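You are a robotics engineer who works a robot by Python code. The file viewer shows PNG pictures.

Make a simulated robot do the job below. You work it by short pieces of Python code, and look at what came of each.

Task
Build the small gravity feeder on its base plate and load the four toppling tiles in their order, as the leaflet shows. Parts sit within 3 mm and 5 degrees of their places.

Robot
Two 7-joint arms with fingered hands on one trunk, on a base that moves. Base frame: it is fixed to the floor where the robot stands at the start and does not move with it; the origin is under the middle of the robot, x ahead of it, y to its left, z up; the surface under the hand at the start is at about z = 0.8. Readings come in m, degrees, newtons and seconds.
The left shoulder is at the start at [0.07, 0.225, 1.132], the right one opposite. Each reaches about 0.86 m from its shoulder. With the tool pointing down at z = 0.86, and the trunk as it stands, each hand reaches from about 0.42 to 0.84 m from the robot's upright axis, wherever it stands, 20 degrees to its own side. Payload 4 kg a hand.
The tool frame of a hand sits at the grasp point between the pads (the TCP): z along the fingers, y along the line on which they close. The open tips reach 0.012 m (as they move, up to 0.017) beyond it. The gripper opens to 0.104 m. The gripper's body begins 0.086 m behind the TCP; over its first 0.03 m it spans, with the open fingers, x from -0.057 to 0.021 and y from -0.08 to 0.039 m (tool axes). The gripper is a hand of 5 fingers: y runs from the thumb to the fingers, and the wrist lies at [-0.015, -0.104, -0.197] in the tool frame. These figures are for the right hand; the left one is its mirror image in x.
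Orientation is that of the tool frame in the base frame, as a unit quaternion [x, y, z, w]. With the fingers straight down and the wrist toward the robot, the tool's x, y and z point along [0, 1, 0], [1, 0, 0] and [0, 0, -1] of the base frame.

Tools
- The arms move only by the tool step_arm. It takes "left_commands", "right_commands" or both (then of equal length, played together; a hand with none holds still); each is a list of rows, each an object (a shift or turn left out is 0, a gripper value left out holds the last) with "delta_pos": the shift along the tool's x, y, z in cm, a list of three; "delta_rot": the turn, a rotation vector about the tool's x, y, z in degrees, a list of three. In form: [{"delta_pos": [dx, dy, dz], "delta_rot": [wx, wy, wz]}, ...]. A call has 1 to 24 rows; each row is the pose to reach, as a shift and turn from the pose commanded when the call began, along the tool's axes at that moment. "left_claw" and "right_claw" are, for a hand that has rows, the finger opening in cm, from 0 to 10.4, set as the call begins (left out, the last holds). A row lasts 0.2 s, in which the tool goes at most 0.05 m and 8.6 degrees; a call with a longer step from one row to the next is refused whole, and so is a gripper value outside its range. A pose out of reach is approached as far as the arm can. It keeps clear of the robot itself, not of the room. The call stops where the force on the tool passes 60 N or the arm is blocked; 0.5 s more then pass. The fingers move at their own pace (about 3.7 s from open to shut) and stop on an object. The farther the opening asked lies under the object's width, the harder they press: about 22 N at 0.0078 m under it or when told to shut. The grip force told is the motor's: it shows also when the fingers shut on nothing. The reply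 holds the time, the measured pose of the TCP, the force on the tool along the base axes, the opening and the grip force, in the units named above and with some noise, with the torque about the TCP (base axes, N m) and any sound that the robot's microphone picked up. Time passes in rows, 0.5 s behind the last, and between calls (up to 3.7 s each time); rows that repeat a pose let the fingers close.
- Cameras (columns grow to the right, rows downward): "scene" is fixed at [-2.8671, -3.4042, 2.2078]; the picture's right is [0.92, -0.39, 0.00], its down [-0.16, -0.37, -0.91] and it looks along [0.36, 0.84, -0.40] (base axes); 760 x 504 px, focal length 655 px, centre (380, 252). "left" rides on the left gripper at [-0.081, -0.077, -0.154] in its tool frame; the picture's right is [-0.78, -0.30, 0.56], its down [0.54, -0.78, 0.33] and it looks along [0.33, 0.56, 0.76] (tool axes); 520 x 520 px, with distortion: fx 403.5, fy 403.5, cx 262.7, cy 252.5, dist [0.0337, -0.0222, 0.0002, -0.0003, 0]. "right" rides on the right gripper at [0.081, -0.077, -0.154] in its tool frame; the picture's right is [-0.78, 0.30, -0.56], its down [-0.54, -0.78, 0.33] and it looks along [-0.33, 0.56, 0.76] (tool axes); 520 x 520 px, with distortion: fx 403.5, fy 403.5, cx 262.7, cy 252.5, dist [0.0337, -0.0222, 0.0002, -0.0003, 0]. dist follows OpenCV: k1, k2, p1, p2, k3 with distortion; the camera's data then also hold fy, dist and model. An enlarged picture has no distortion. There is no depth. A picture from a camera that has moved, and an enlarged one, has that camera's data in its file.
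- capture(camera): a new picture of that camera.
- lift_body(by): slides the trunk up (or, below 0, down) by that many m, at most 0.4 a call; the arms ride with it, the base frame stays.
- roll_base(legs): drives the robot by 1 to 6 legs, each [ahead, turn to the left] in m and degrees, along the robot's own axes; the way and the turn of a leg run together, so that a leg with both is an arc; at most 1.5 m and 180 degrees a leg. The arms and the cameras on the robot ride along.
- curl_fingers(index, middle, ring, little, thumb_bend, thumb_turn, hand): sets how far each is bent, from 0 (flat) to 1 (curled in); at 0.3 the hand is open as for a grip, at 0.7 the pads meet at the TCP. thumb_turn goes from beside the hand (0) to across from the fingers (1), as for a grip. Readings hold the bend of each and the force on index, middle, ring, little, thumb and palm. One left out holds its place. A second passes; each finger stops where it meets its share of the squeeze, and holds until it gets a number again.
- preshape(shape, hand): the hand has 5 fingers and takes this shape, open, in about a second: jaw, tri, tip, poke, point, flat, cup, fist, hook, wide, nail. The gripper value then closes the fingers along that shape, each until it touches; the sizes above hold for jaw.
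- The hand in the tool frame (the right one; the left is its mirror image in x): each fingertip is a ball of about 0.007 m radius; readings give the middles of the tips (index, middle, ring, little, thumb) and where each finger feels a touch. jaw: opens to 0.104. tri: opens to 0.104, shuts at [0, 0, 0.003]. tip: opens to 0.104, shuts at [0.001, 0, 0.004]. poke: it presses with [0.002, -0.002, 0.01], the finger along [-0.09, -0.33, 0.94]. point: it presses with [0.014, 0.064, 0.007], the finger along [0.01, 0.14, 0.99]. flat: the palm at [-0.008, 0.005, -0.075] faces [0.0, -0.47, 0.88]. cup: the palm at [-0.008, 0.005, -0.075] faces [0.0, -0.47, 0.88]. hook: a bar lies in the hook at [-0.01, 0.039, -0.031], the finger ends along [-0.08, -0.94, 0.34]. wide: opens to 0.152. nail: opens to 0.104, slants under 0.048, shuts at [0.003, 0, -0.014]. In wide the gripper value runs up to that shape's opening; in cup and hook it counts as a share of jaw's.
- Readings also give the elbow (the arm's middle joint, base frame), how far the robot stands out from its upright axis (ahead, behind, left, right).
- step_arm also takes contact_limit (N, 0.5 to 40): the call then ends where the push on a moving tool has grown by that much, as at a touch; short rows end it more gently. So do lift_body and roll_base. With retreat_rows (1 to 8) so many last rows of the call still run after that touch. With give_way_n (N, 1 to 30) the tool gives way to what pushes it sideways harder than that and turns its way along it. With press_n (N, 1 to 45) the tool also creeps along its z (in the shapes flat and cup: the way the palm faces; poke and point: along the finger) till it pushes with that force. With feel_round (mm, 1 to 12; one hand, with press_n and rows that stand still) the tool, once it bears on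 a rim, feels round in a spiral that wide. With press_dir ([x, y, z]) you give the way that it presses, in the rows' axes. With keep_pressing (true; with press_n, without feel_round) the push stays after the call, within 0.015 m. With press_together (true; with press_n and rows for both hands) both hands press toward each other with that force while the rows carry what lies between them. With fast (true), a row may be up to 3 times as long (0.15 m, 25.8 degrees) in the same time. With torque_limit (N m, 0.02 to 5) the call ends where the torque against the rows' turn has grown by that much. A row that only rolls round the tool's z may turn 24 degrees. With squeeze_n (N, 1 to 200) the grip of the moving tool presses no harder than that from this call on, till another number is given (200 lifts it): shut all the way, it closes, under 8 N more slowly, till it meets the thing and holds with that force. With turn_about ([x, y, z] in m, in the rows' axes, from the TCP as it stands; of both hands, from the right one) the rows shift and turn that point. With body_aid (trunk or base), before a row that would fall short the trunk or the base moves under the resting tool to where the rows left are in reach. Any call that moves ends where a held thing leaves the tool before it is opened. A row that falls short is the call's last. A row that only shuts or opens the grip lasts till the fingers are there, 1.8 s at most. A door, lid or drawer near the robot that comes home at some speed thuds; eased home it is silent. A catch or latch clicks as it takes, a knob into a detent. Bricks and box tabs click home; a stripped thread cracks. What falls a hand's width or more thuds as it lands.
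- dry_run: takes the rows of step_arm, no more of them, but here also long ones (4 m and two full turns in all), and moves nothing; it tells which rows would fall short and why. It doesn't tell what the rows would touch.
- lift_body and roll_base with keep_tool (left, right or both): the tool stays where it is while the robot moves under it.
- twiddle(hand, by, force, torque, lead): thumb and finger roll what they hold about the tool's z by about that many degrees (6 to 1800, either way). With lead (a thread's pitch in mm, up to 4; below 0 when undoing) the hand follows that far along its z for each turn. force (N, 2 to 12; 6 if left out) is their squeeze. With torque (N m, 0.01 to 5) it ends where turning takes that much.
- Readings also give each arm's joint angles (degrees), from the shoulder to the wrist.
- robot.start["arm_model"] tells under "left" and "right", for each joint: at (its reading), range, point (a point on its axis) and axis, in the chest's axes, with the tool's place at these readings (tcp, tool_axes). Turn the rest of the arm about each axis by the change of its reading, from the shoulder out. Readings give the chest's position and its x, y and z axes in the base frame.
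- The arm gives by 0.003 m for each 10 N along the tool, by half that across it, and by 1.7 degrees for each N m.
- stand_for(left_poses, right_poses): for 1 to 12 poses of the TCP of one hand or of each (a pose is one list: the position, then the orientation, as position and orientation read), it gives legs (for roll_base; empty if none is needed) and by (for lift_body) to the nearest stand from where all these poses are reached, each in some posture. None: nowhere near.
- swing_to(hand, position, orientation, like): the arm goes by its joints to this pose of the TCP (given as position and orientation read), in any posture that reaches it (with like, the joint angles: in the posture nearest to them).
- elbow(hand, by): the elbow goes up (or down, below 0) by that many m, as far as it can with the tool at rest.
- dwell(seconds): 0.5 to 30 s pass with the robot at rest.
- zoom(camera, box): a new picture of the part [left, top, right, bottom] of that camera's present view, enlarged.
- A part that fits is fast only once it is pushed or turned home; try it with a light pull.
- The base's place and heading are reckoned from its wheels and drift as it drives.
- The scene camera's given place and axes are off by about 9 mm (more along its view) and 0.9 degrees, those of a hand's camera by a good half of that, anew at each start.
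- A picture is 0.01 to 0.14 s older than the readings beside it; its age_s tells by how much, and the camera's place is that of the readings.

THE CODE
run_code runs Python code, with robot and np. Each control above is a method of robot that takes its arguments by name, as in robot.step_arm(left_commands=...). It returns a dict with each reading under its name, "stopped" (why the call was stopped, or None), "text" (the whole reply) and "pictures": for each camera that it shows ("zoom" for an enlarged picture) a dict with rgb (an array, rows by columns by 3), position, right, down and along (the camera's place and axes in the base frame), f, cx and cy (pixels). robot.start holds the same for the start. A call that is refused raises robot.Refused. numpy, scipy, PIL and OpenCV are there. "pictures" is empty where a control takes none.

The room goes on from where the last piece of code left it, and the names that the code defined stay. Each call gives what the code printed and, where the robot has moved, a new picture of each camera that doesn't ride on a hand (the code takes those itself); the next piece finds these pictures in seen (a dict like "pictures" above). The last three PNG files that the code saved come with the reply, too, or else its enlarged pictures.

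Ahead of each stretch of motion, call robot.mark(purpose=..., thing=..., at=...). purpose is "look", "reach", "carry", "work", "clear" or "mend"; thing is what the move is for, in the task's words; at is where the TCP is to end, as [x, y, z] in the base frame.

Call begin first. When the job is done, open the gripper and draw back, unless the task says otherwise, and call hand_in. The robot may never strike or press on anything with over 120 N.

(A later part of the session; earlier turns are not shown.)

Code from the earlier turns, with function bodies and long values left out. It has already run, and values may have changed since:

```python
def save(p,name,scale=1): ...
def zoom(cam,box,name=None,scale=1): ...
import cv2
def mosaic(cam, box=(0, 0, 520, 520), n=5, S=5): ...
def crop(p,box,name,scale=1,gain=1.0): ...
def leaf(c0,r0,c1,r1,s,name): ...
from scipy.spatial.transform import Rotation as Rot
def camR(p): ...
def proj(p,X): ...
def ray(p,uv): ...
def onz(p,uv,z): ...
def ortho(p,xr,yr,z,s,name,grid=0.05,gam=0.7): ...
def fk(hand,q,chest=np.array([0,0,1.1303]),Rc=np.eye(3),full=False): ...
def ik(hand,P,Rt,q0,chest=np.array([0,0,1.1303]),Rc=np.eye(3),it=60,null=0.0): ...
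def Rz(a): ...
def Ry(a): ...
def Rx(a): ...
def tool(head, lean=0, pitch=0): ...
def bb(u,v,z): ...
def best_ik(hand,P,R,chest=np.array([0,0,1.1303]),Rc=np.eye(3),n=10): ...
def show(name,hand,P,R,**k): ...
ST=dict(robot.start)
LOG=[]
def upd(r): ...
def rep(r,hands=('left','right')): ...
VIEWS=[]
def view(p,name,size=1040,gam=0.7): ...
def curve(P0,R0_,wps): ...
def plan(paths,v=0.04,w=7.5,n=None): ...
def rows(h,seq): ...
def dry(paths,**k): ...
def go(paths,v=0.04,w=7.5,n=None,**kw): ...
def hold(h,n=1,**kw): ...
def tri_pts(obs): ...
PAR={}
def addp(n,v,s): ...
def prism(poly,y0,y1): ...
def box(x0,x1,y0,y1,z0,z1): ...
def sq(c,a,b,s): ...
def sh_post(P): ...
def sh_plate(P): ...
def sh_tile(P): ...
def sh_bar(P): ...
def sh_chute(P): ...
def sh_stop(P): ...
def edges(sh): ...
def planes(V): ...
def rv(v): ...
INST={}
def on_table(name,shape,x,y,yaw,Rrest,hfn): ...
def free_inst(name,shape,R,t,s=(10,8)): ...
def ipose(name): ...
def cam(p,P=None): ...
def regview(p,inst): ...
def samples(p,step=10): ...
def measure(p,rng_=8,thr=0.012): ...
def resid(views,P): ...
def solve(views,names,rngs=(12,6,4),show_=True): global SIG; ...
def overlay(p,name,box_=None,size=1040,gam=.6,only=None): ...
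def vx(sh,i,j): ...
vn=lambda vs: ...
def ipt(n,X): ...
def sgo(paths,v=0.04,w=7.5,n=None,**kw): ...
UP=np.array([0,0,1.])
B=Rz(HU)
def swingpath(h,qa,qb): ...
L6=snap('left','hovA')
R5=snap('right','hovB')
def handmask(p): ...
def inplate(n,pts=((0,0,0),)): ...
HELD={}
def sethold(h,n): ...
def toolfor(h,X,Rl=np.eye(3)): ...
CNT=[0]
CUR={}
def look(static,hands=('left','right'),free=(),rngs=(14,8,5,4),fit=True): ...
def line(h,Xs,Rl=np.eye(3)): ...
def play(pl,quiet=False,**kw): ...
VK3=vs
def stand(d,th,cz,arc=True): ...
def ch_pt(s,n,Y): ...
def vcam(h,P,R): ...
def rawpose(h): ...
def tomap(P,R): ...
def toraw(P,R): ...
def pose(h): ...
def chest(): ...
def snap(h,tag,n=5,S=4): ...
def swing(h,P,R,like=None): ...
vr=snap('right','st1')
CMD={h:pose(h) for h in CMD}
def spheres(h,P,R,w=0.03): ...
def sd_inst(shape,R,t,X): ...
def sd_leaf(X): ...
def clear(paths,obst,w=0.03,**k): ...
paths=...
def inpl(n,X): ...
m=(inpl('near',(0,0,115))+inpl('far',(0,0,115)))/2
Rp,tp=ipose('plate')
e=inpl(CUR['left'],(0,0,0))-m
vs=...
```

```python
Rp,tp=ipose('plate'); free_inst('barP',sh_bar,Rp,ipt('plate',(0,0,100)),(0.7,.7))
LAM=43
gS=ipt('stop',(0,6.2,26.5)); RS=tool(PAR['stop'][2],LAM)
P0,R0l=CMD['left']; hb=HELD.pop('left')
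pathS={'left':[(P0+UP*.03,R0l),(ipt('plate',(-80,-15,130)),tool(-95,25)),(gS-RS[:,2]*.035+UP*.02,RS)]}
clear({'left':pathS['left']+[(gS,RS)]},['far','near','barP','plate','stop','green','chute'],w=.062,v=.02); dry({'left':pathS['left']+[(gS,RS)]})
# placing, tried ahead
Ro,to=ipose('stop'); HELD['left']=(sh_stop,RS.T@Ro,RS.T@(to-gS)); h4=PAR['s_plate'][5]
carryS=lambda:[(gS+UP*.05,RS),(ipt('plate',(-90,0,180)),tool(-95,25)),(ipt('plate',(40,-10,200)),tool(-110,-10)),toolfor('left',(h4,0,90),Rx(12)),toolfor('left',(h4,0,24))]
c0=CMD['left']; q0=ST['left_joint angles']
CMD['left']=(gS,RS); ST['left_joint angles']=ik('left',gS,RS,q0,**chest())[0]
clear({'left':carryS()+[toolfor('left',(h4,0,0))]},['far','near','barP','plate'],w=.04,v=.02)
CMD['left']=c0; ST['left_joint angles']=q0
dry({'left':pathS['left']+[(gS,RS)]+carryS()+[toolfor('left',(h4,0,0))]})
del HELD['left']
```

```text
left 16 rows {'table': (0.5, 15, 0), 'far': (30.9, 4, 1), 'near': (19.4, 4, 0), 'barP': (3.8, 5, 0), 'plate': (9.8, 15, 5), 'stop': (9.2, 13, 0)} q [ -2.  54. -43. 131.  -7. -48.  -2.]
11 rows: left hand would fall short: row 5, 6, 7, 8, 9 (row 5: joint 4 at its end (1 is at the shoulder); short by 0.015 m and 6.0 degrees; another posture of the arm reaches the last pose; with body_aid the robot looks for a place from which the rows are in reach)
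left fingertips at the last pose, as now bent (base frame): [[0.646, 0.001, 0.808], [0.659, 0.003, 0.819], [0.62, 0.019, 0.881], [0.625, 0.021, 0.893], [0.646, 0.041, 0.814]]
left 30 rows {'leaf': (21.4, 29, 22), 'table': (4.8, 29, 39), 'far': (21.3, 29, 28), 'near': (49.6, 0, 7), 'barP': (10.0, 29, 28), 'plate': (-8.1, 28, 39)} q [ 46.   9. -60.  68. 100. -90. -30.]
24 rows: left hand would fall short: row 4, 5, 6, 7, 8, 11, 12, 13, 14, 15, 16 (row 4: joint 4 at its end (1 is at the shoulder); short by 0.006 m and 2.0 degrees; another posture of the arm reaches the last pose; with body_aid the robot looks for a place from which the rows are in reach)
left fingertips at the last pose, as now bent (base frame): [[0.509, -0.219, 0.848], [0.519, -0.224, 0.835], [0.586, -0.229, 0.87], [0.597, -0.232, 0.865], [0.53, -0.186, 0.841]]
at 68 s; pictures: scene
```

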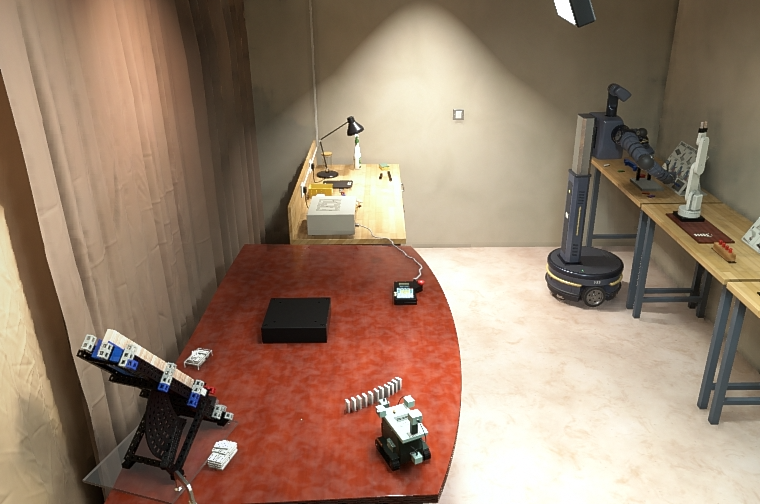

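```python
print(B.T@tri_pts([(cam(R5),np.array([193,177])*2),(cam(vr),np.array([179,155])*2)]),B.T@tri_pts([(cam(L6),np.array([948,145])*2),(cam(VK3[0]),np.array([920,212])*2)]),B.T@onz(cam(vr),np.array([340,557])*2,.803))
robot.mark(purpose='clear',thing='the yellow crossbar',at=(P0+UP*.07).tolist())
r=hold('left',left_claw=6.2,quiet=True); print(ST['left_width'])
r=upd(robot.lift_body(by=0.07,keep_tool='right')); rep(r)
CMD={h:pose(h) for h in CMD}
pathS={'left':[(ipt('plate',(-105,20,150)),tool(-100,15)),(gS-RS[:,2]*.025+UP*.025,RS)]}
clear({'left':pathS['left']+[(gS,RS)]},['far','near','barP','plate','stop','green','chute'],w=.062,v=.02); dry({'left':pathS['left']+[(gS,RS)]})
vs=look(['plate','stop'],free=['far','near','barP'])
inplate('barP',[(0,-40,0),(0,40,0)]); overlay(vs[0],'l.png',size=800)
```

```text
[0.8488 0.2957 1.0643] [ 0.8413 -0.1294  1.066 ] [0.6939 0.29   0.803 ]
0.0621
t 71.8 stopped: None
  robot x, y, heading: [0.1837, -0.0306, -19.7]
  chest position: [0.1876, -0.0323, 1.2773]
   left position [0.5701, -0.0809, 1.003];   left force [-0.2, 0.3, -0.8];   left wrist_torque [0.0, -0.01, 0.0];   left width 0.0621;   left grip_force 0.2;   left finger forces [0.0, 0.0, 0.0, 0.1, 0.0, 0.1];   left joint angles [45.3, 48.6, -55.3, 129.5, 75.9, -69.1, -29.4];   left elbow [0.57, 0.3185, 1.1236];
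   right position [0.4769, -0.3411, 0.9435];   right force [0.1, -0.9, -0.4];   right wrist_torque [0.02, 0.04, 0.0];   right width 0.0433;   right grip_force 0.1;   right finger forces [0.1, 0.0, 0.0, 0.0, 0.0, 0.0];   right joint angles [-8.5, 68.6, -34.0, 107.4, -6.4, 30.0, 129.7];   right elbow [0.0722, -0.5527, 1.1449];
left 16 rows {'table': (0.5, 15, 0), 'far': (36.3, 11, 5), 'near': (37.3, 11, 7), 'barP': (28.5, 10, 5), 'plate': (9.8, 15, 5), 'stop': (9.3, 14, 0)} q [ -1.  52. -51. 119. -19. -40.   8.]
12 rows: every row is in reach
left fingertips at the last pose, as now bent (base frame): [[0.65, -0.019, 0.81], [0.662, -0.017, 0.822], [0.626, 0.023, 0.877], [0.63, 0.024, 0.889], [0.643, 0.058, 0.817]]
view corr [array([ 0.43,  0.76,  1.07,  0.03,  0.02, -0.07]), array([-0.4 ,  0.49, -0.11,  0.04, -0.05, -0.07])]
barP rot [ 0.06 -0.26  0.39] [array([  0.29, -39.61, 100.5 ]), array([ -0.25,  40.39, 100.59])]
at 72 s; pictures: scene, l.png
```

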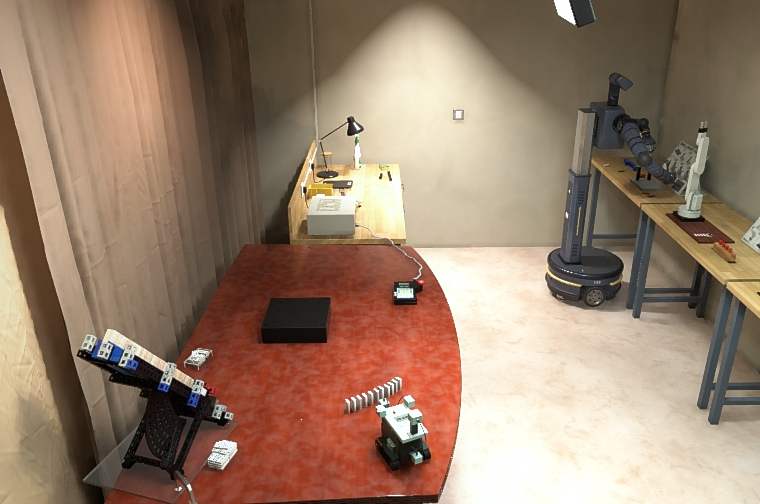

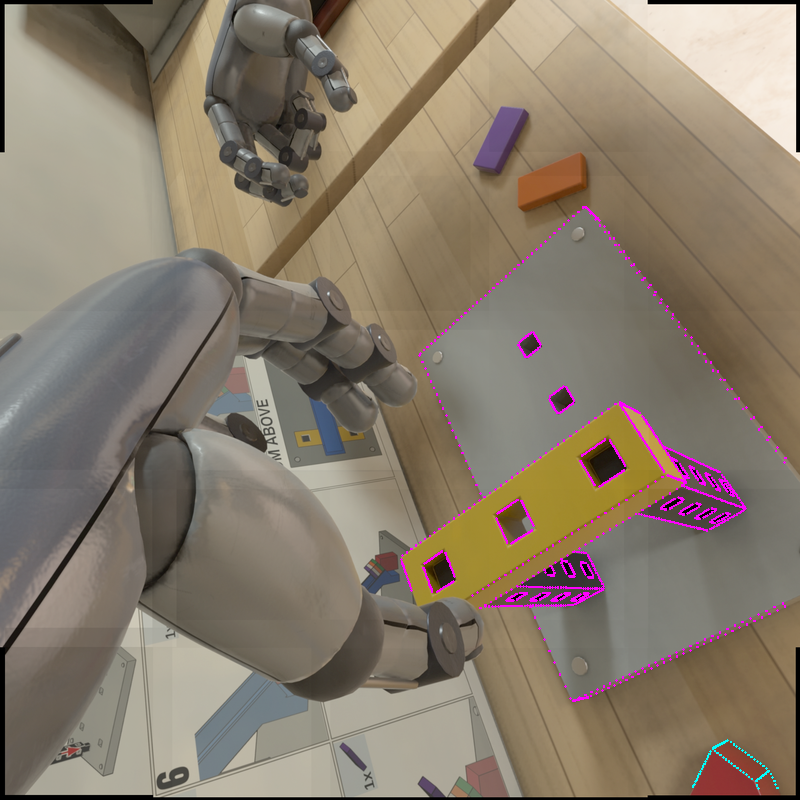

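```python
def sd_leaf(X):
    Y=X@B; n=np.array([-.859,0,.512]); a=np.array([.512,0,.859]); Z=Y-[.690,0,.802]
    e=np.c_[Z@n,np.maximum(Y[:,1]-.296,-.135-Y[:,1]),Z@a-.312]
    return np.where(e.max(1)>0,np.linalg.norm(np.clip(e,0,None),axis=1),e.max(1))
LAM=44.5; gS=ipt('stop',(0,6.5,26.5)); RS=tool(PAR['stop'][2],LAM)
robot.mark(purpose='reach',thing='the red stop',at=gS.tolist())
r=sgo({'left':[(ipt('plate',(-105,20,150)),tool(-100,15)),(gS-RS[:,2]*.02+UP*.015,RS)]},v=0.03)
vs=look(['plate','far','near','barP'],free=['stop']); print(PAR['stop'])
overlay(vs[0],'l.png',size=800); overlay(vs[1],'r.png',(0,400,500,900),size=800)
```

```text
left err mm [1.2 0.5 0.8] deg [ 0.03 -0.45  0.22] mean F None 
t 74.3 stopped: None
  left joints allow a turn about the tool's z of: [220.0, -110.0]
  robot x, y, heading: [0.1837, -0.0306, -19.7]
  chest position: [0.1875, -0.0323, 1.2773]
   left position [0.634, 0.0167, 0.8483];   left force [0.4, -0.1, 0.2];   left wrist_torque [0.05, -0.03, 0.04];   left width 0.0623;   left grip_force 0.0;   left finger forces [0.1, 0.0, 0.0, 0.1, 0.0, 0.1];   left joint angles [-4.8, 51.8, -46.9, 126.0, -19.4, -44.2, 4.4];   left elbow [0.4096, 0.3948, 1.0653];
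view corr [array([ 0.37,  1.5 ,  0.84, -0.08,  0.1 , -0.15]), array([-0.47,  0.57, -0.15, -0.03, -0.05, -0.04])]
[673.0268  22.5406 -81.0219]
at 74 s; pictures: scene, l.png, r.png
```

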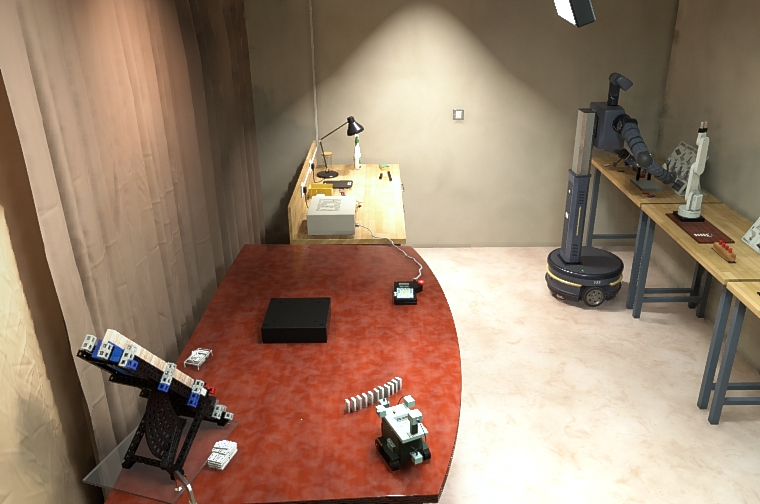

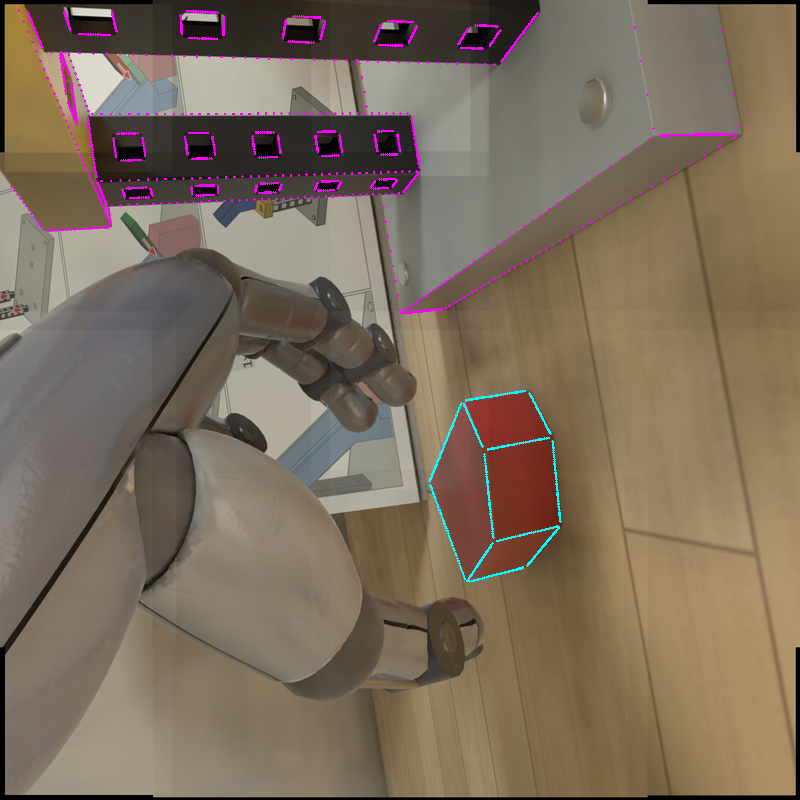

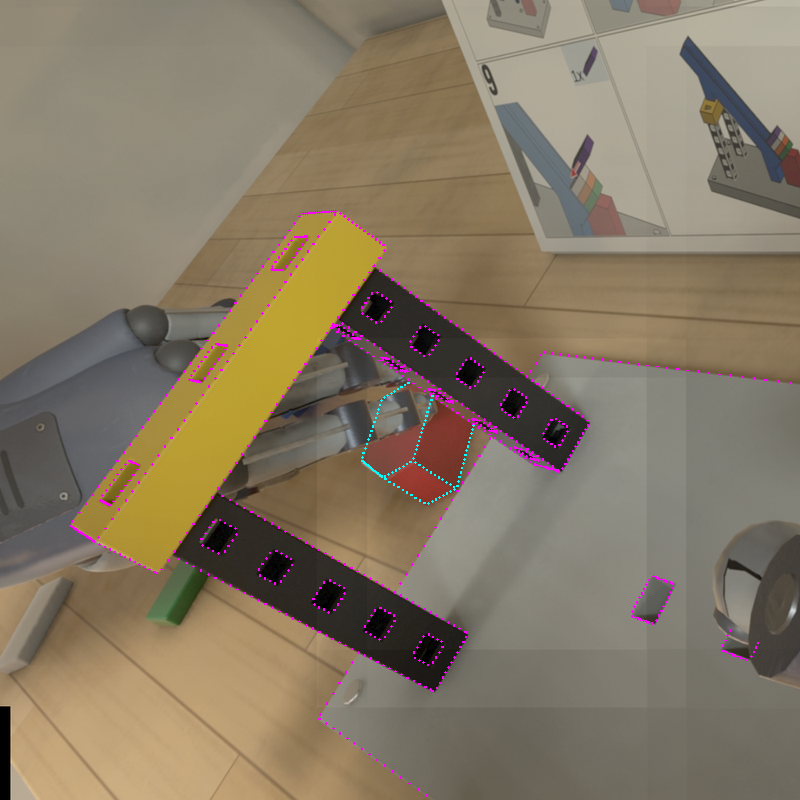

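```python
def quality(p,n):
    measure(p,4); sm=samples(p)
    if n not in sm or n not in p['obs']: return 0
    I,T,uv,nr,w=p['obs'][n]; R,t=ipose(n); E=edges(INST[n][0](PAR))@R.T+t; X=E[I,0]*(1-T[:,None])+E[I,1]*T[:,None]
    return float(((np.abs(((proj(cam(p),X)-uv)*nr).sum(1))<3.5)&(w>.5)).sum()/len(sm[n][0]))
s0=PAR['stop'].copy()
r=sgo({'left':[(gS-np.array([1.2,1.5,.7])*1e-3,RS)]},v=0.012)
vs=look(['plate','far','near','barP'],hands=['left'],free=['stop']); ql=quality(vs[0],'stop'); print(PAR['stop'],ql)
Ro,to=ipose('stop'); P,R=pose('left'); print((P+np.array(ST['left_fingertips'])[[0,1,4]]@R.T-to)@Ro*1e3)
if ql>.35 and np.abs(PAR['stop']-s0).max()<2 and P[2]<.8205:
    r=hold('left',left_claw=0); print(ST['left_fingertips'],r.get('left_touch'))
    sethold('left','stop')
    vs=look(['plate','far','near','barP'],hands=['left'])
    Rn,tn=ipose(CUR['left']); print(Rot.from_matrix(Ro.T@Rn).as_rotvec(degrees=True),Ro.T@(tn-to)*1e3)
overlay(vs[0],'l.png',size=900)
```

```text
left err mm [0.2 0.4 1.5] deg [ 0.12 -0.33  0.27] mean F None 
t 75.5 stopped: None
  left joints allow a turn about the tool's z of: [220.0, -110.0]
  robot x, y, heading: [0.1837, -0.0306, -19.7]
  chest position: [0.1875, -0.0322, 1.2773]
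   left position [0.6456, 0.0173, 0.819];   left force [0.8, 0.2, 0.4];   left wrist_torque [0.02, 0.0, 0.04];   left width 0.0623;   left grip_force 0.1;   left finger forces [0.0, 0.0, 0.1, 0.0, 0.1, 0.0];   left joint angles [-4.5, 49.4, -46.9, 119.4, -21.2, -39.5, 5.2];   left elbow [0.4066, 0.3821, 1.0517];
view corr [array([ 0.1 ,  1.12,  0.94, -0.21, -0.16,  0.06])]
[672.3178  22.4066 -80.9486] 0.8470588235294118
[[ 39.3969  -2.1866  29.862 ]
 [ 38.9175   9.5209  18.2377]
 [-37.8293   4.8929  25.8668]]
left err mm [0.1 0.7 1.7] deg [ 0.12 -0.33  0.27] mean F [-0.05, 0.17, 0.01] 
t 77.4 stopped: None
  left joints allow a turn about the tool's z of: [220.0, -110.0]
  robot x, y, heading: [0.1837, -0.0306, -19.7]
  chest position: [0.1875, -0.0322, 1.2773]
   left position [0.6455, 0.0176, 0.8192];   left force [-0.9, -0.1, 0.8];   left wrist_torque [-0.02, -0.01, 0.0];   left width 0.0304;   left grip_force 22.2;   left finger forces [10.4, 11.0, 0.0, 0.0, 21.4, 0.0];   left joint angles [-4.5, 49.5, -46.8, 119.5, -21.1, -39.4, 5.3];   left elbow [0.4066, 0.3821, 1.0517];
[[-0.0083, 0.0218, 0.0046], [0.009, 0.0218, 0.0038], [0.0251, -0.007, -0.0597], [0.0359, -0.0069, -0.0665], [-0.0011, -0.0269, 0.0028]] [[-0.0072, 0.0177, 0.0037], [0.0089, 0.017, 0.0036], None, None, [0.0003, -0.0216, 0.003]]
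view corr [array([ 0.41,  1.14,  1.17, -0.12, -0.16, -0.01])]
[ 0.0209  2.8543 -0.3003] [-4.536   0.3423 -0.048 ]
at 77 s; pictures: scene, l.png
```

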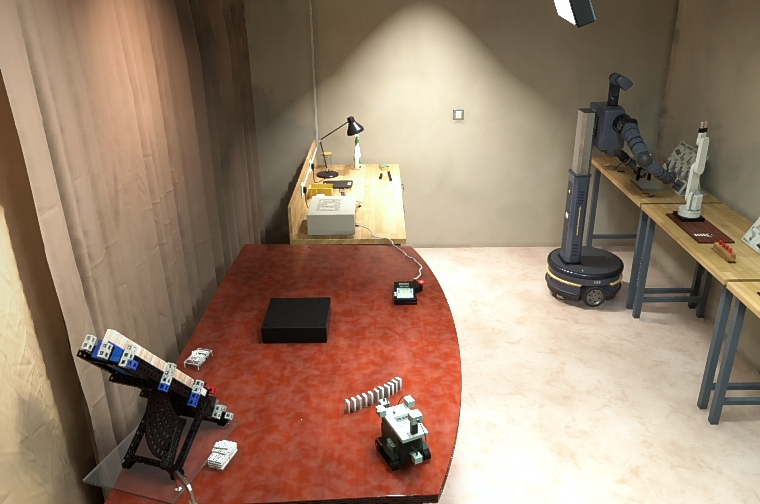

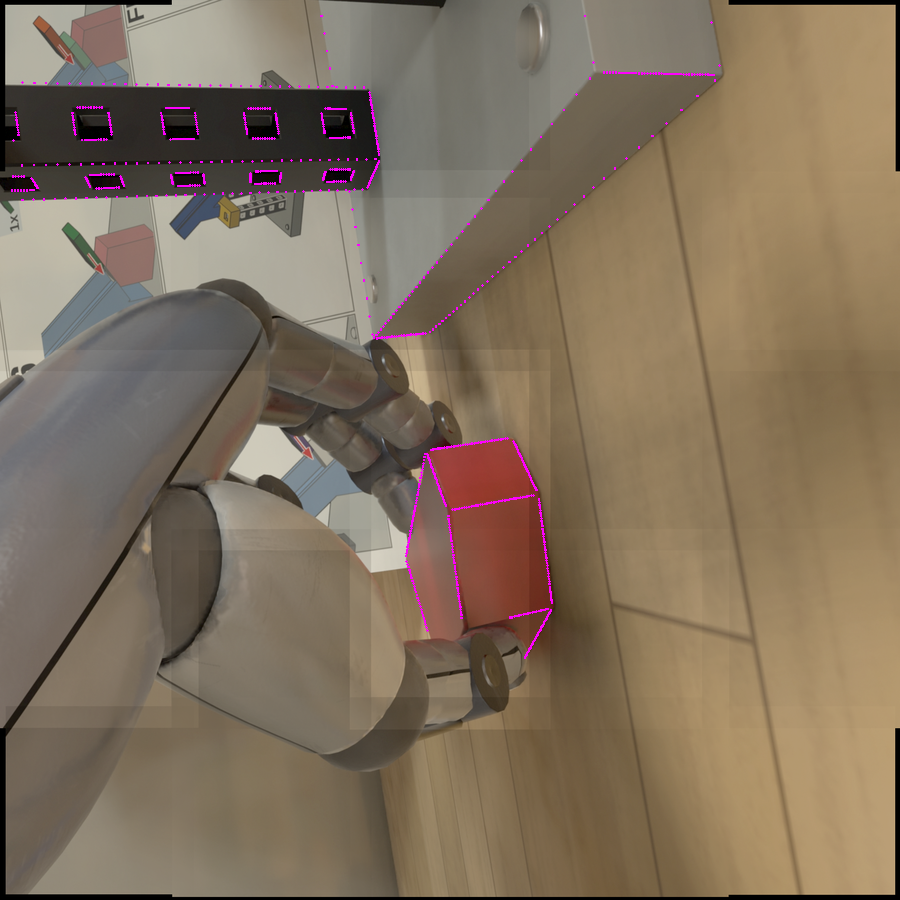

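```python
P0=CMD['left'][0]
path={'left':[(P0+UP*.04+B[:,0]*.005,tool(-84,38)),(ipt('plate',(-95,30,175)),tool(-98,12)),(ipt('plate',(50,0,190)),tool(-110,-15)),toolfor('left',(h4,0,75),Rx(10))]}
clear({'left':path['left']+[toolfor('left',(h4,0,24)),toolfor('left',(h4,0,15))]},['far','near','barP','plate'],w=.04,v=.02)
dry({'left':path['left']+[toolfor('left',(h4,0,24)),toolfor('left',(h4,0,0))]})
```

```text
left 29 rows {'leaf': (27.8, 28, 22), 'table': (6.2, 0, 30), 'far': (34.5, 14, 40), 'near': (48.4, 0, 7), 'barP': (27.7, 28, 28), 'plate': (0.4, 28, 39)} q [ 46.   8. -67.  59. 104. -84. -41.]
17 rows: every row is in reach
left fingertips at the last pose, as now bent (base frame): [[0.505, -0.227, 0.851], [0.516, -0.233, 0.839], [0.58, -0.227, 0.872], [0.591, -0.232, 0.868], [0.529, -0.185, 0.845]]
at 77 s; pictures: scene
```

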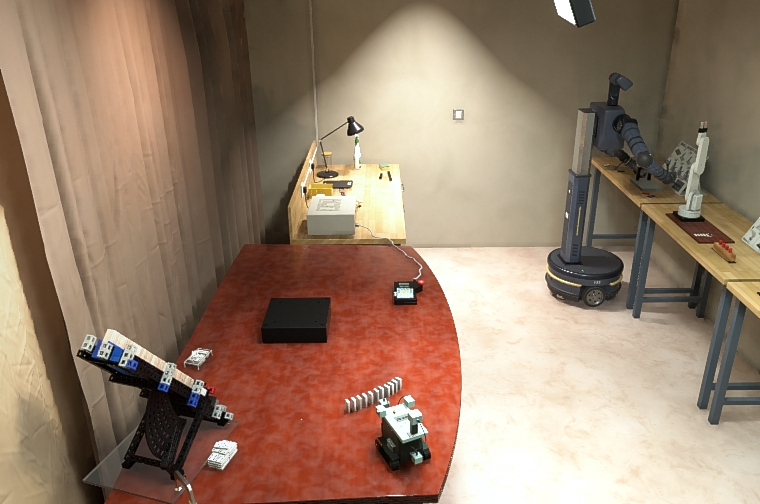

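```python
robot.mark(purpose='carry',thing='the red stop',at=toolfor('left',(h4,0,0))[0].tolist())
r=sgo(path,v=0.035)
vs=look(['plate','far','near','barP'],rngs=(22,14,8,5,4))
inplate(CUR['left'],[(0,0,-15)])
clear({'left':[toolfor('left',(h4,0,24)),toolfor('left',(h4,0,0))]},['far','near','barP'],w=.04,v=.01)
overlay(vs[0],'l.png',size=900); overlay(vs[1],'r.png',size=900); zoom('scene',[600,120,720,200],'z.png',1.5)
```

```text
left err mm [-0.5 -0.5 -1.2] deg [ 0.24  0.07 -0.19] mean F None 
t 81.1 stopped: None
  left joints allow a turn about the tool's z of: [70.0, -190.0]
  robot x, y, heading: [0.1837, -0.0306, -19.7]
  chest position: [0.1876, -0.0336, 1.2788]
   left position [0.5157, -0.21, 0.9214];   left force [0.7, -0.6, -0.1];   left wrist_torque [-0.02, 0.03, 0.01];   left width 0.0297;   left grip_force 22.1;   left finger forces [10.8, 12.1, 0.0, 0.0, 22.9, 0.0];   left joint angles [48.0, 15.1, -65.5, 80.7, 98.7, -79.8, -30.4];   left elbow [0.5854, 0.1355, 1.0693];
view corr [array([ 0.03, -0.39, -0.16,  0.03,  0.12,  0.05]), array([-0.62,  0.73, -0.07, -0.04, -0.04, -0.06])]
l_16 rot [ 9.09 -1.11 -2.21] [array([139.27,   0.38,  59.07])]
left 10 rows {'leaf': (26.8, 9, 22), 'table': (4.8, 9, 39), 'far': (30.2, 9, 28), 'barP': (18.7, 9, 28)} q [ 45.   9. -66.  59. 102. -82. -41.]
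at 81 s; pictures: scene, l.png, r.png, z.png
```

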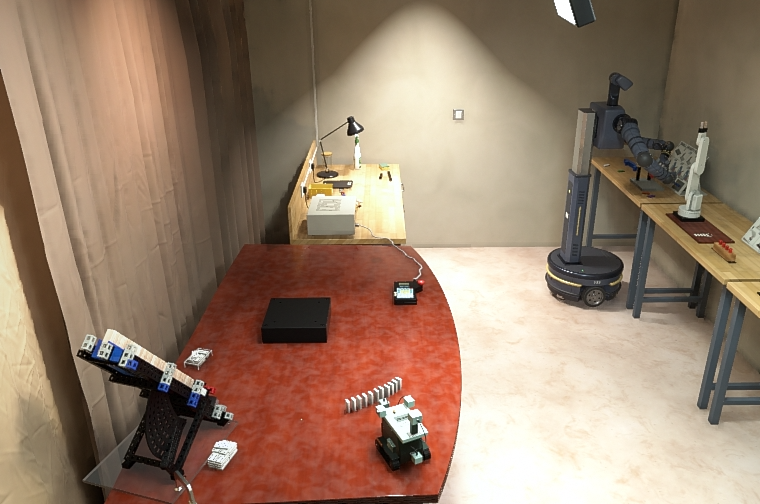

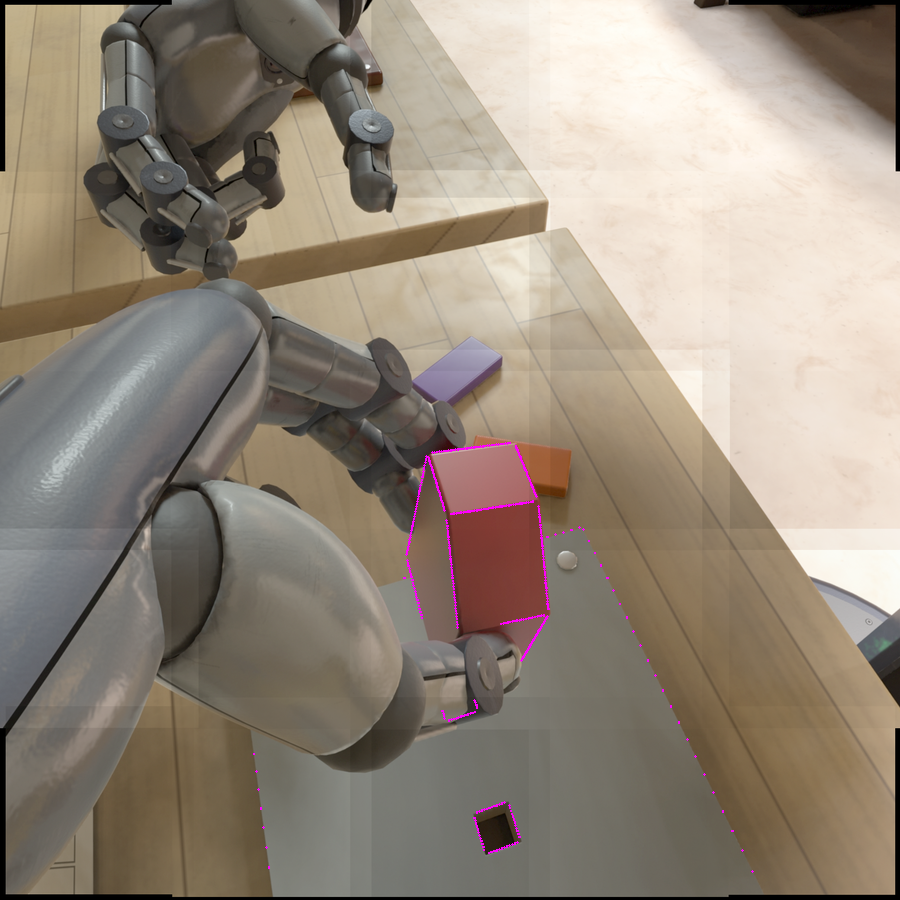

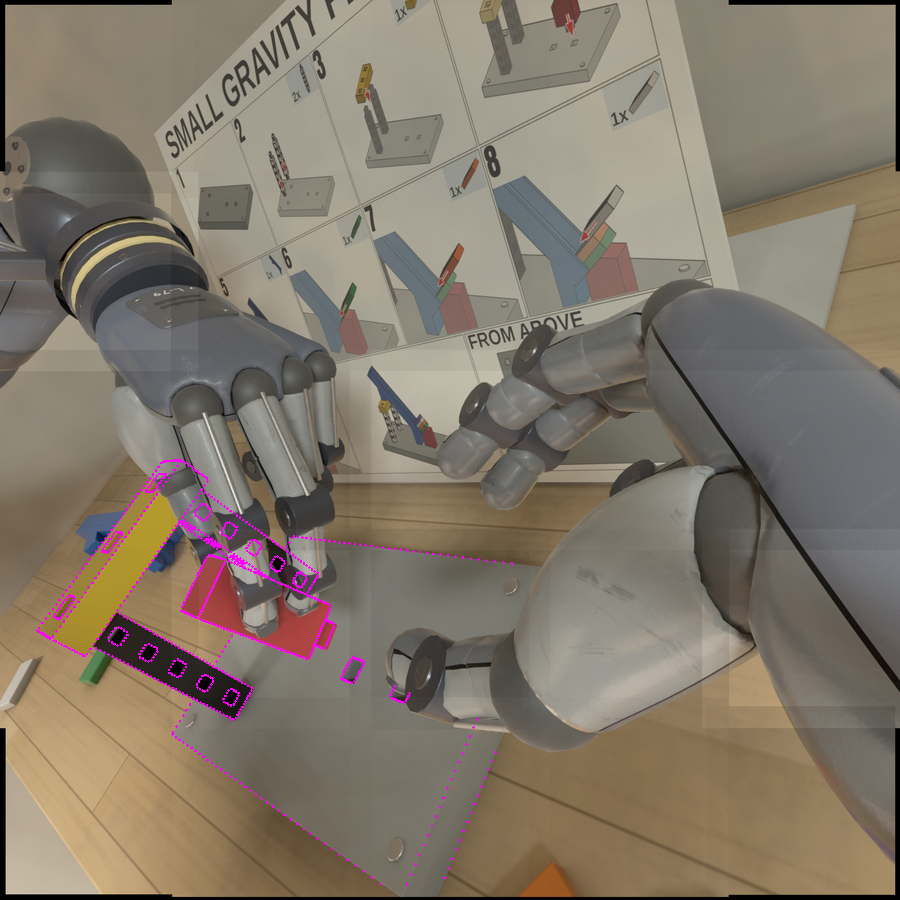

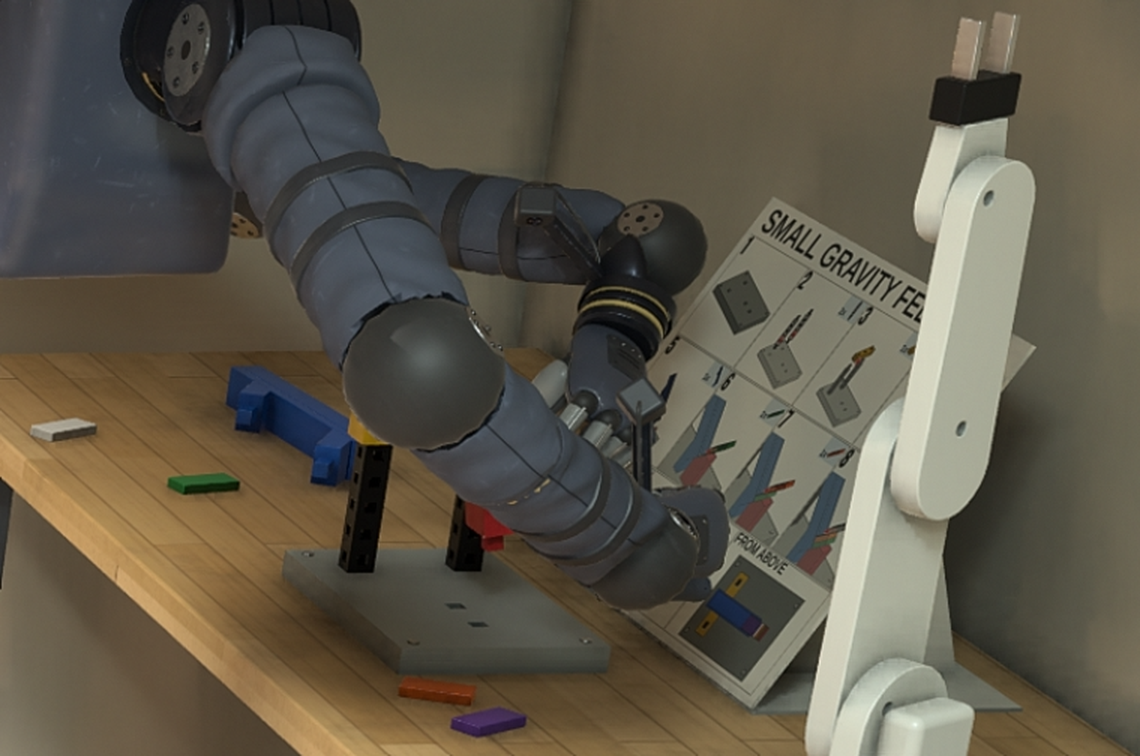

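```python
def armmask(p):
    # hide what the other hand covers
    o='left' if p['hand']=='right' else 'right'; X,r_=spheres(o,*pose(o),ST[o+'_width']); c=cam(p); k=1040/p['rgb'].shape[0]
    z=(X-c['position'])@c['along']; out=[]
    for a,b in [(0,3),(3,5),(5,7),(1,4),(4,6),(6,8),(9,11),(11,12),(10,13),(13,14),(2,15),(15,16),(16,17),(17,18),(18,19),(7,10),(19,20),(20,22)]:
        if min(z[a],z[b])<.06: continue
        th=np.linspace(0,6.28,12); pts=np.concatenate([proj(c,X[i])+np.c_[np.cos(th),np.sin(th)]*r_[i]*c['f']/z[i] for i in (a,b)])*k
        out.append(cv2.convexHull(pts.astype(np.float32))[:,0])
    return out
def look(static,hands=('left','right'),free=(),rngs=(14,8,5,4),fit=True,am=True):
    CNT[0]+=1; names=[]
    for h,(sh,Rr,tr) in HELD.items():
        P,R=CMD[h]; n='%s_%d'%(h[0],CNT[0]); free_inst(n,sh,R@Rr,P+R@tr); CUR[h]=n; names.append(n)
    vs=[]
    for h in hands:
        p=snap(h,'k%d'%CNT[0]); p['held']=h in HELD; regview(p,list(static)+list(free)+names); vs.append(p)
        if am: p['masks']=armmask(p)
    if fit:
        solve(vs,vn(vs)+names+list(free),rngs=rngs,show_=False)
        for h in HELD: sethold(h,CUR[h])
        print('view corr',[PAR[n].round(2) for n in vn(vs)])
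    return vs
r=sgo({'left':[toolfor('left',(h4,0,30)),toolfor('left',(h4,0,19.5))]},v=0.012,w=3)
vs=look(['plate','far','near','barP','orange','purple'])
inplate(CUR['left'],[(0,0,-15)]); print(h4)
clear({'left':[toolfor('left',(h4,0,0))]},['far','near','barP'],w=.04,v=.01)
overlay(vs[0],'l.png',size=900); overlay(vs[1],'r.png',size=900)
```

```text
left err mm [0.3 2.1 0.8] deg [ 0.23 -0.01 -0.23] mean F None 
t 82.8 stopped: None
  left joints allow a turn about the tool's z of: [40.0, -170.0]
  robot x, y, heading: [0.1837, -0.0306, -19.7]
  chest position: [0.1876, -0.0335, 1.2788]
   left position [0.5235, -0.2078, 0.8682];   left force [0.6, 0.0, -1.0];   left wrist_torque [-0.01, -0.01, -0.01];   left width 0.0298;   left grip_force 22.0;   left finger forces [11.4, 10.8, 0.0, 0.0, 22.3, 0.0];   left joint angles [45.4, 9.9, -65.5, 63.5, 101.7, -82.8, -37.5];   left elbow [0.5687, 0.1111, 1.0545];
view corr [array([ 0.27,  0.39, -0.28,  0.07,  0.01, -0.02]), array([-0.46,  0.64, -0.11, -0.02, -0.03, -0.05])]
l_17 rot [ 0.04 -0.52  0.85] [array([135.23,  -0.44,   5.98])]
136.17631642124726
left 5 rows {'leaf': (24.6, 4, 22), 'table': (4.8, 4, 39), 'far': (30.3, 4, 28), 'barP': (19.2, 4, 28)} q [ 45.   8. -66.  58. 101. -83. -41.]
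at 83 s; pictures: scene, l.png, r.png
```

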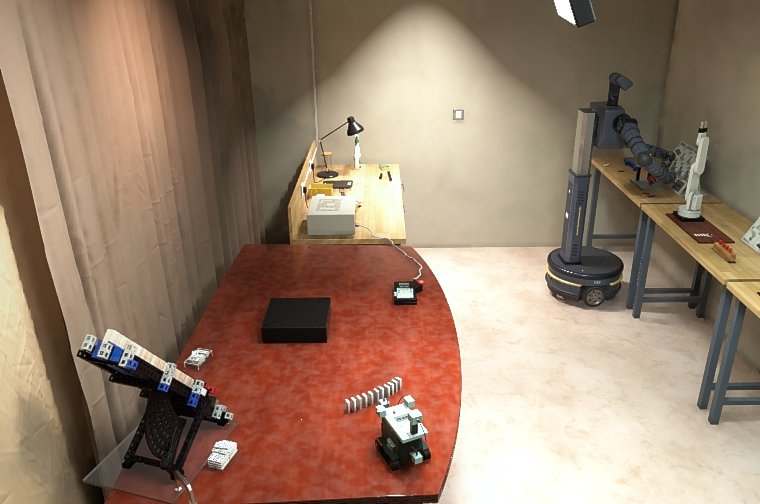

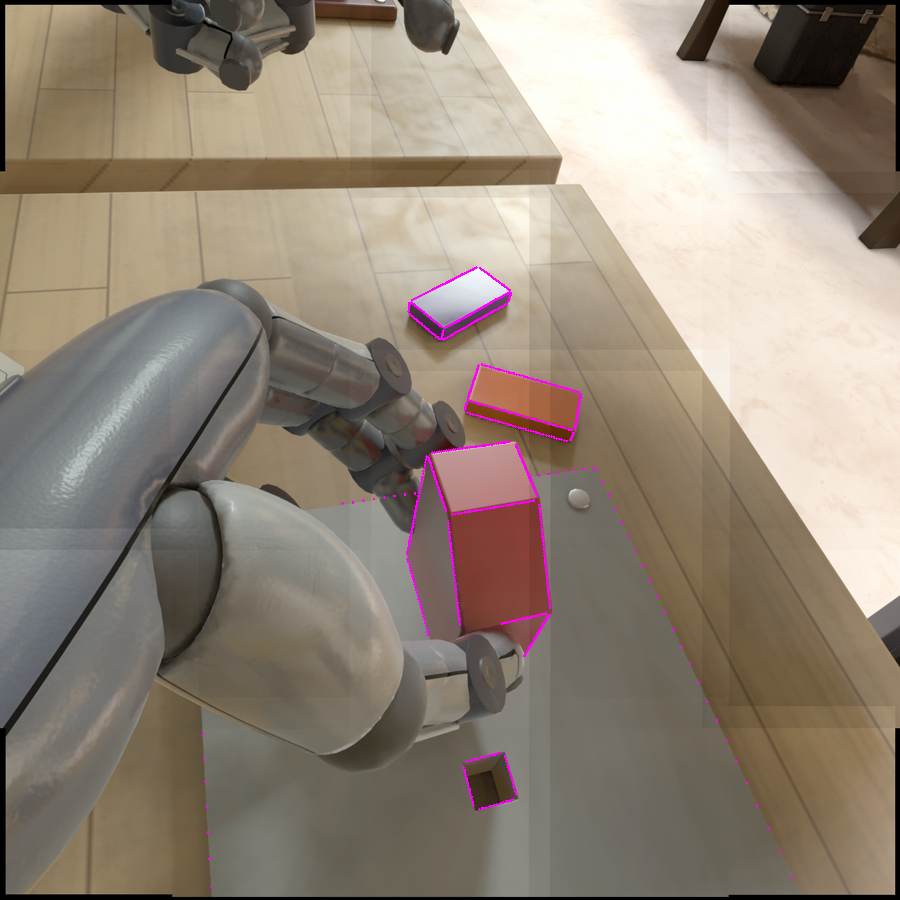

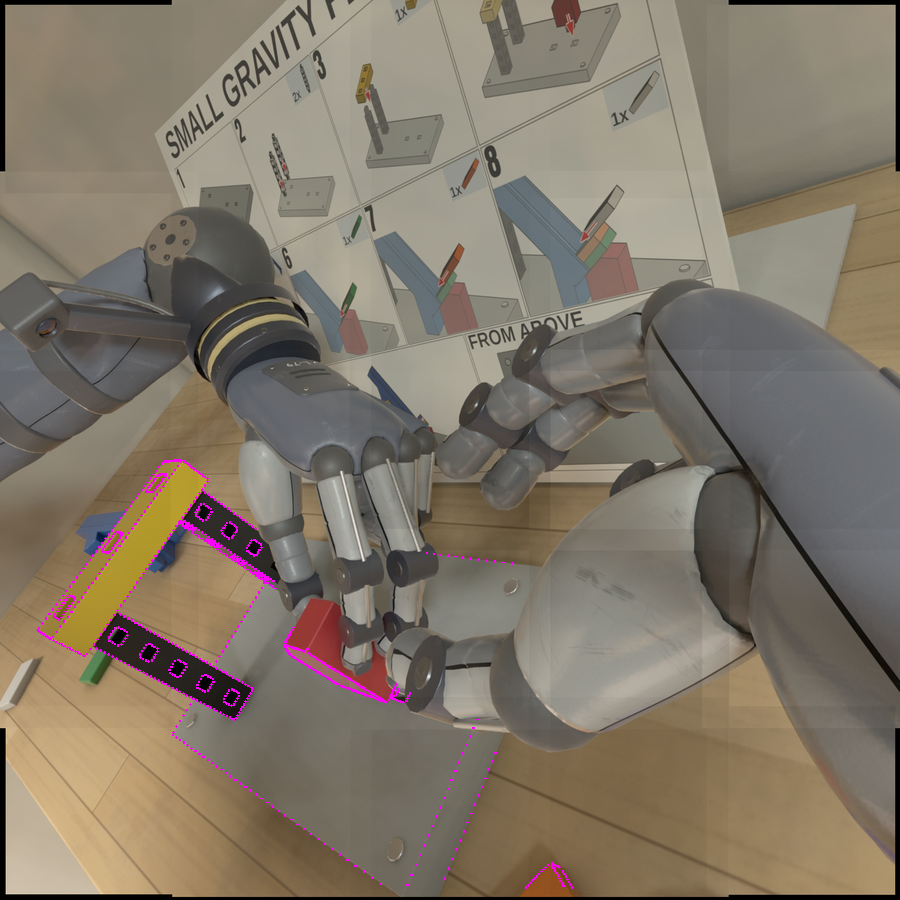

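```python
ST_=['plate','far','near','barP','orange','purple']
r=play(line('left',[(h4-.4,-.2,19),(h4-.2,-.1,16.5)]),quiet=True)
vs=look(ST_); inplate(CUR['left'],[(0,0,-15)])
e=inpl(CUR['left'],(0,0,-15))-[h4,0,0]
if np.linalg.norm(e[:2])<1.2:
    z0=pose('left')[0][2]
    r=play(line('left',[(h4+e[0]*.3,e[1]*.3,z) for z in [15.8,14.7,13.2,10.5,8,5.5,3,1,-.3,-1.3]]),contact_limit=5)
    print('sunk',(z0-pose('left')[0][2])*1e3)
    vs=look(ST_); inplate(CUR['left'],[(0,0,0)])
overlay(vs[1],'r.png',(0,350,600,950))
```

```text
view corr [array([-0.59, -0.24, -0.22,  0.04,  0.06,  0.05]), array([-0.39,  0.54, -0.15, -0.03, -0.03, -0.03])]
l_18 rot [-0.18  1.43  2.01] [array([134.95,  -0.19,   1.66])]
at 84 s; pictures: scene, r.png
```

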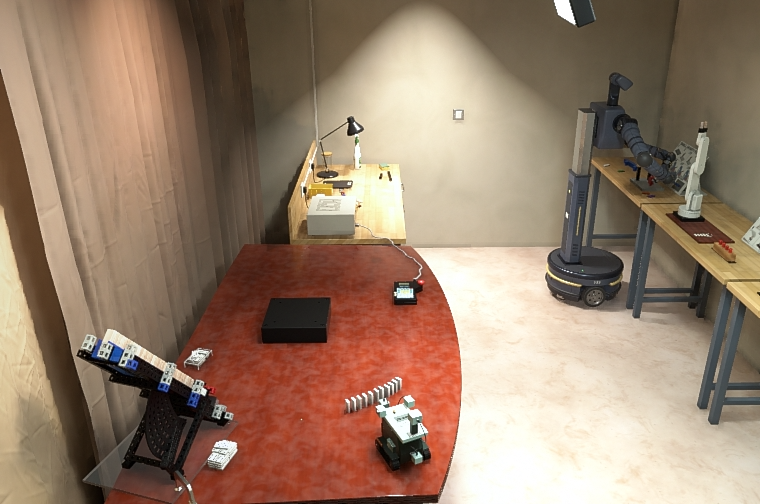

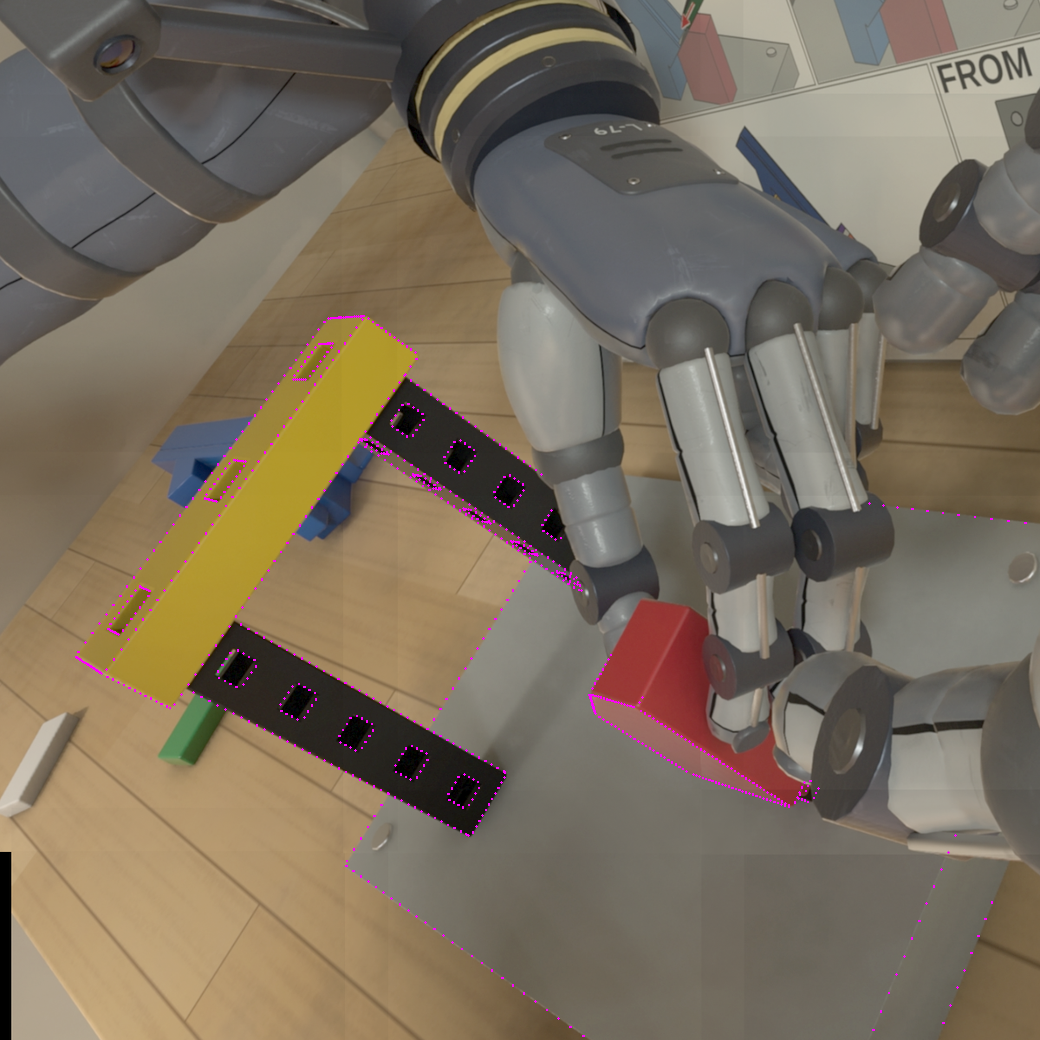

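```python
overlay(VIEWS[-4],'a.png',(420,440,720,800),700); overlay(vs[0],'l.png',(420,440,720,800),700)
for l in LOG[-3:]: print(l['left_fingertips'],l['left_finger forces'])
```

```text
[[-0.01, 0.0208, 0.0039], [0.009, 0.0218, 0.0038], [0.0251, -0.0037, -0.0658], [0.0374, -0.0062, -0.0697], [0.001, -0.0267, 0.0034]] [10.8, 12.1, 0.0, 0.0, 22.9, 0.0]
[[-0.0089, 0.0227, 0.0038], [0.009, 0.0218, 0.0038], [0.0251, -0.0037, -0.0658], [0.0374, -0.0062, -0.0697], [0.0001, -0.0261, 0.0027]] [11.4, 10.8, 0.0, 0.0, 22.3, 0.0]
[[-0.008, 0.0216, 0.0044], [0.0081, 0.021, 0.0033], [0.0251, -0.0037, -0.0658], [0.0374, -0.0062, -0.0697], [-0.0013, -0.0266, 0.0029]] [11.5, 10.4, 0.1, 0.0, 21.8, 0.0]
at 84 s; pictures: a.png, l.png
```

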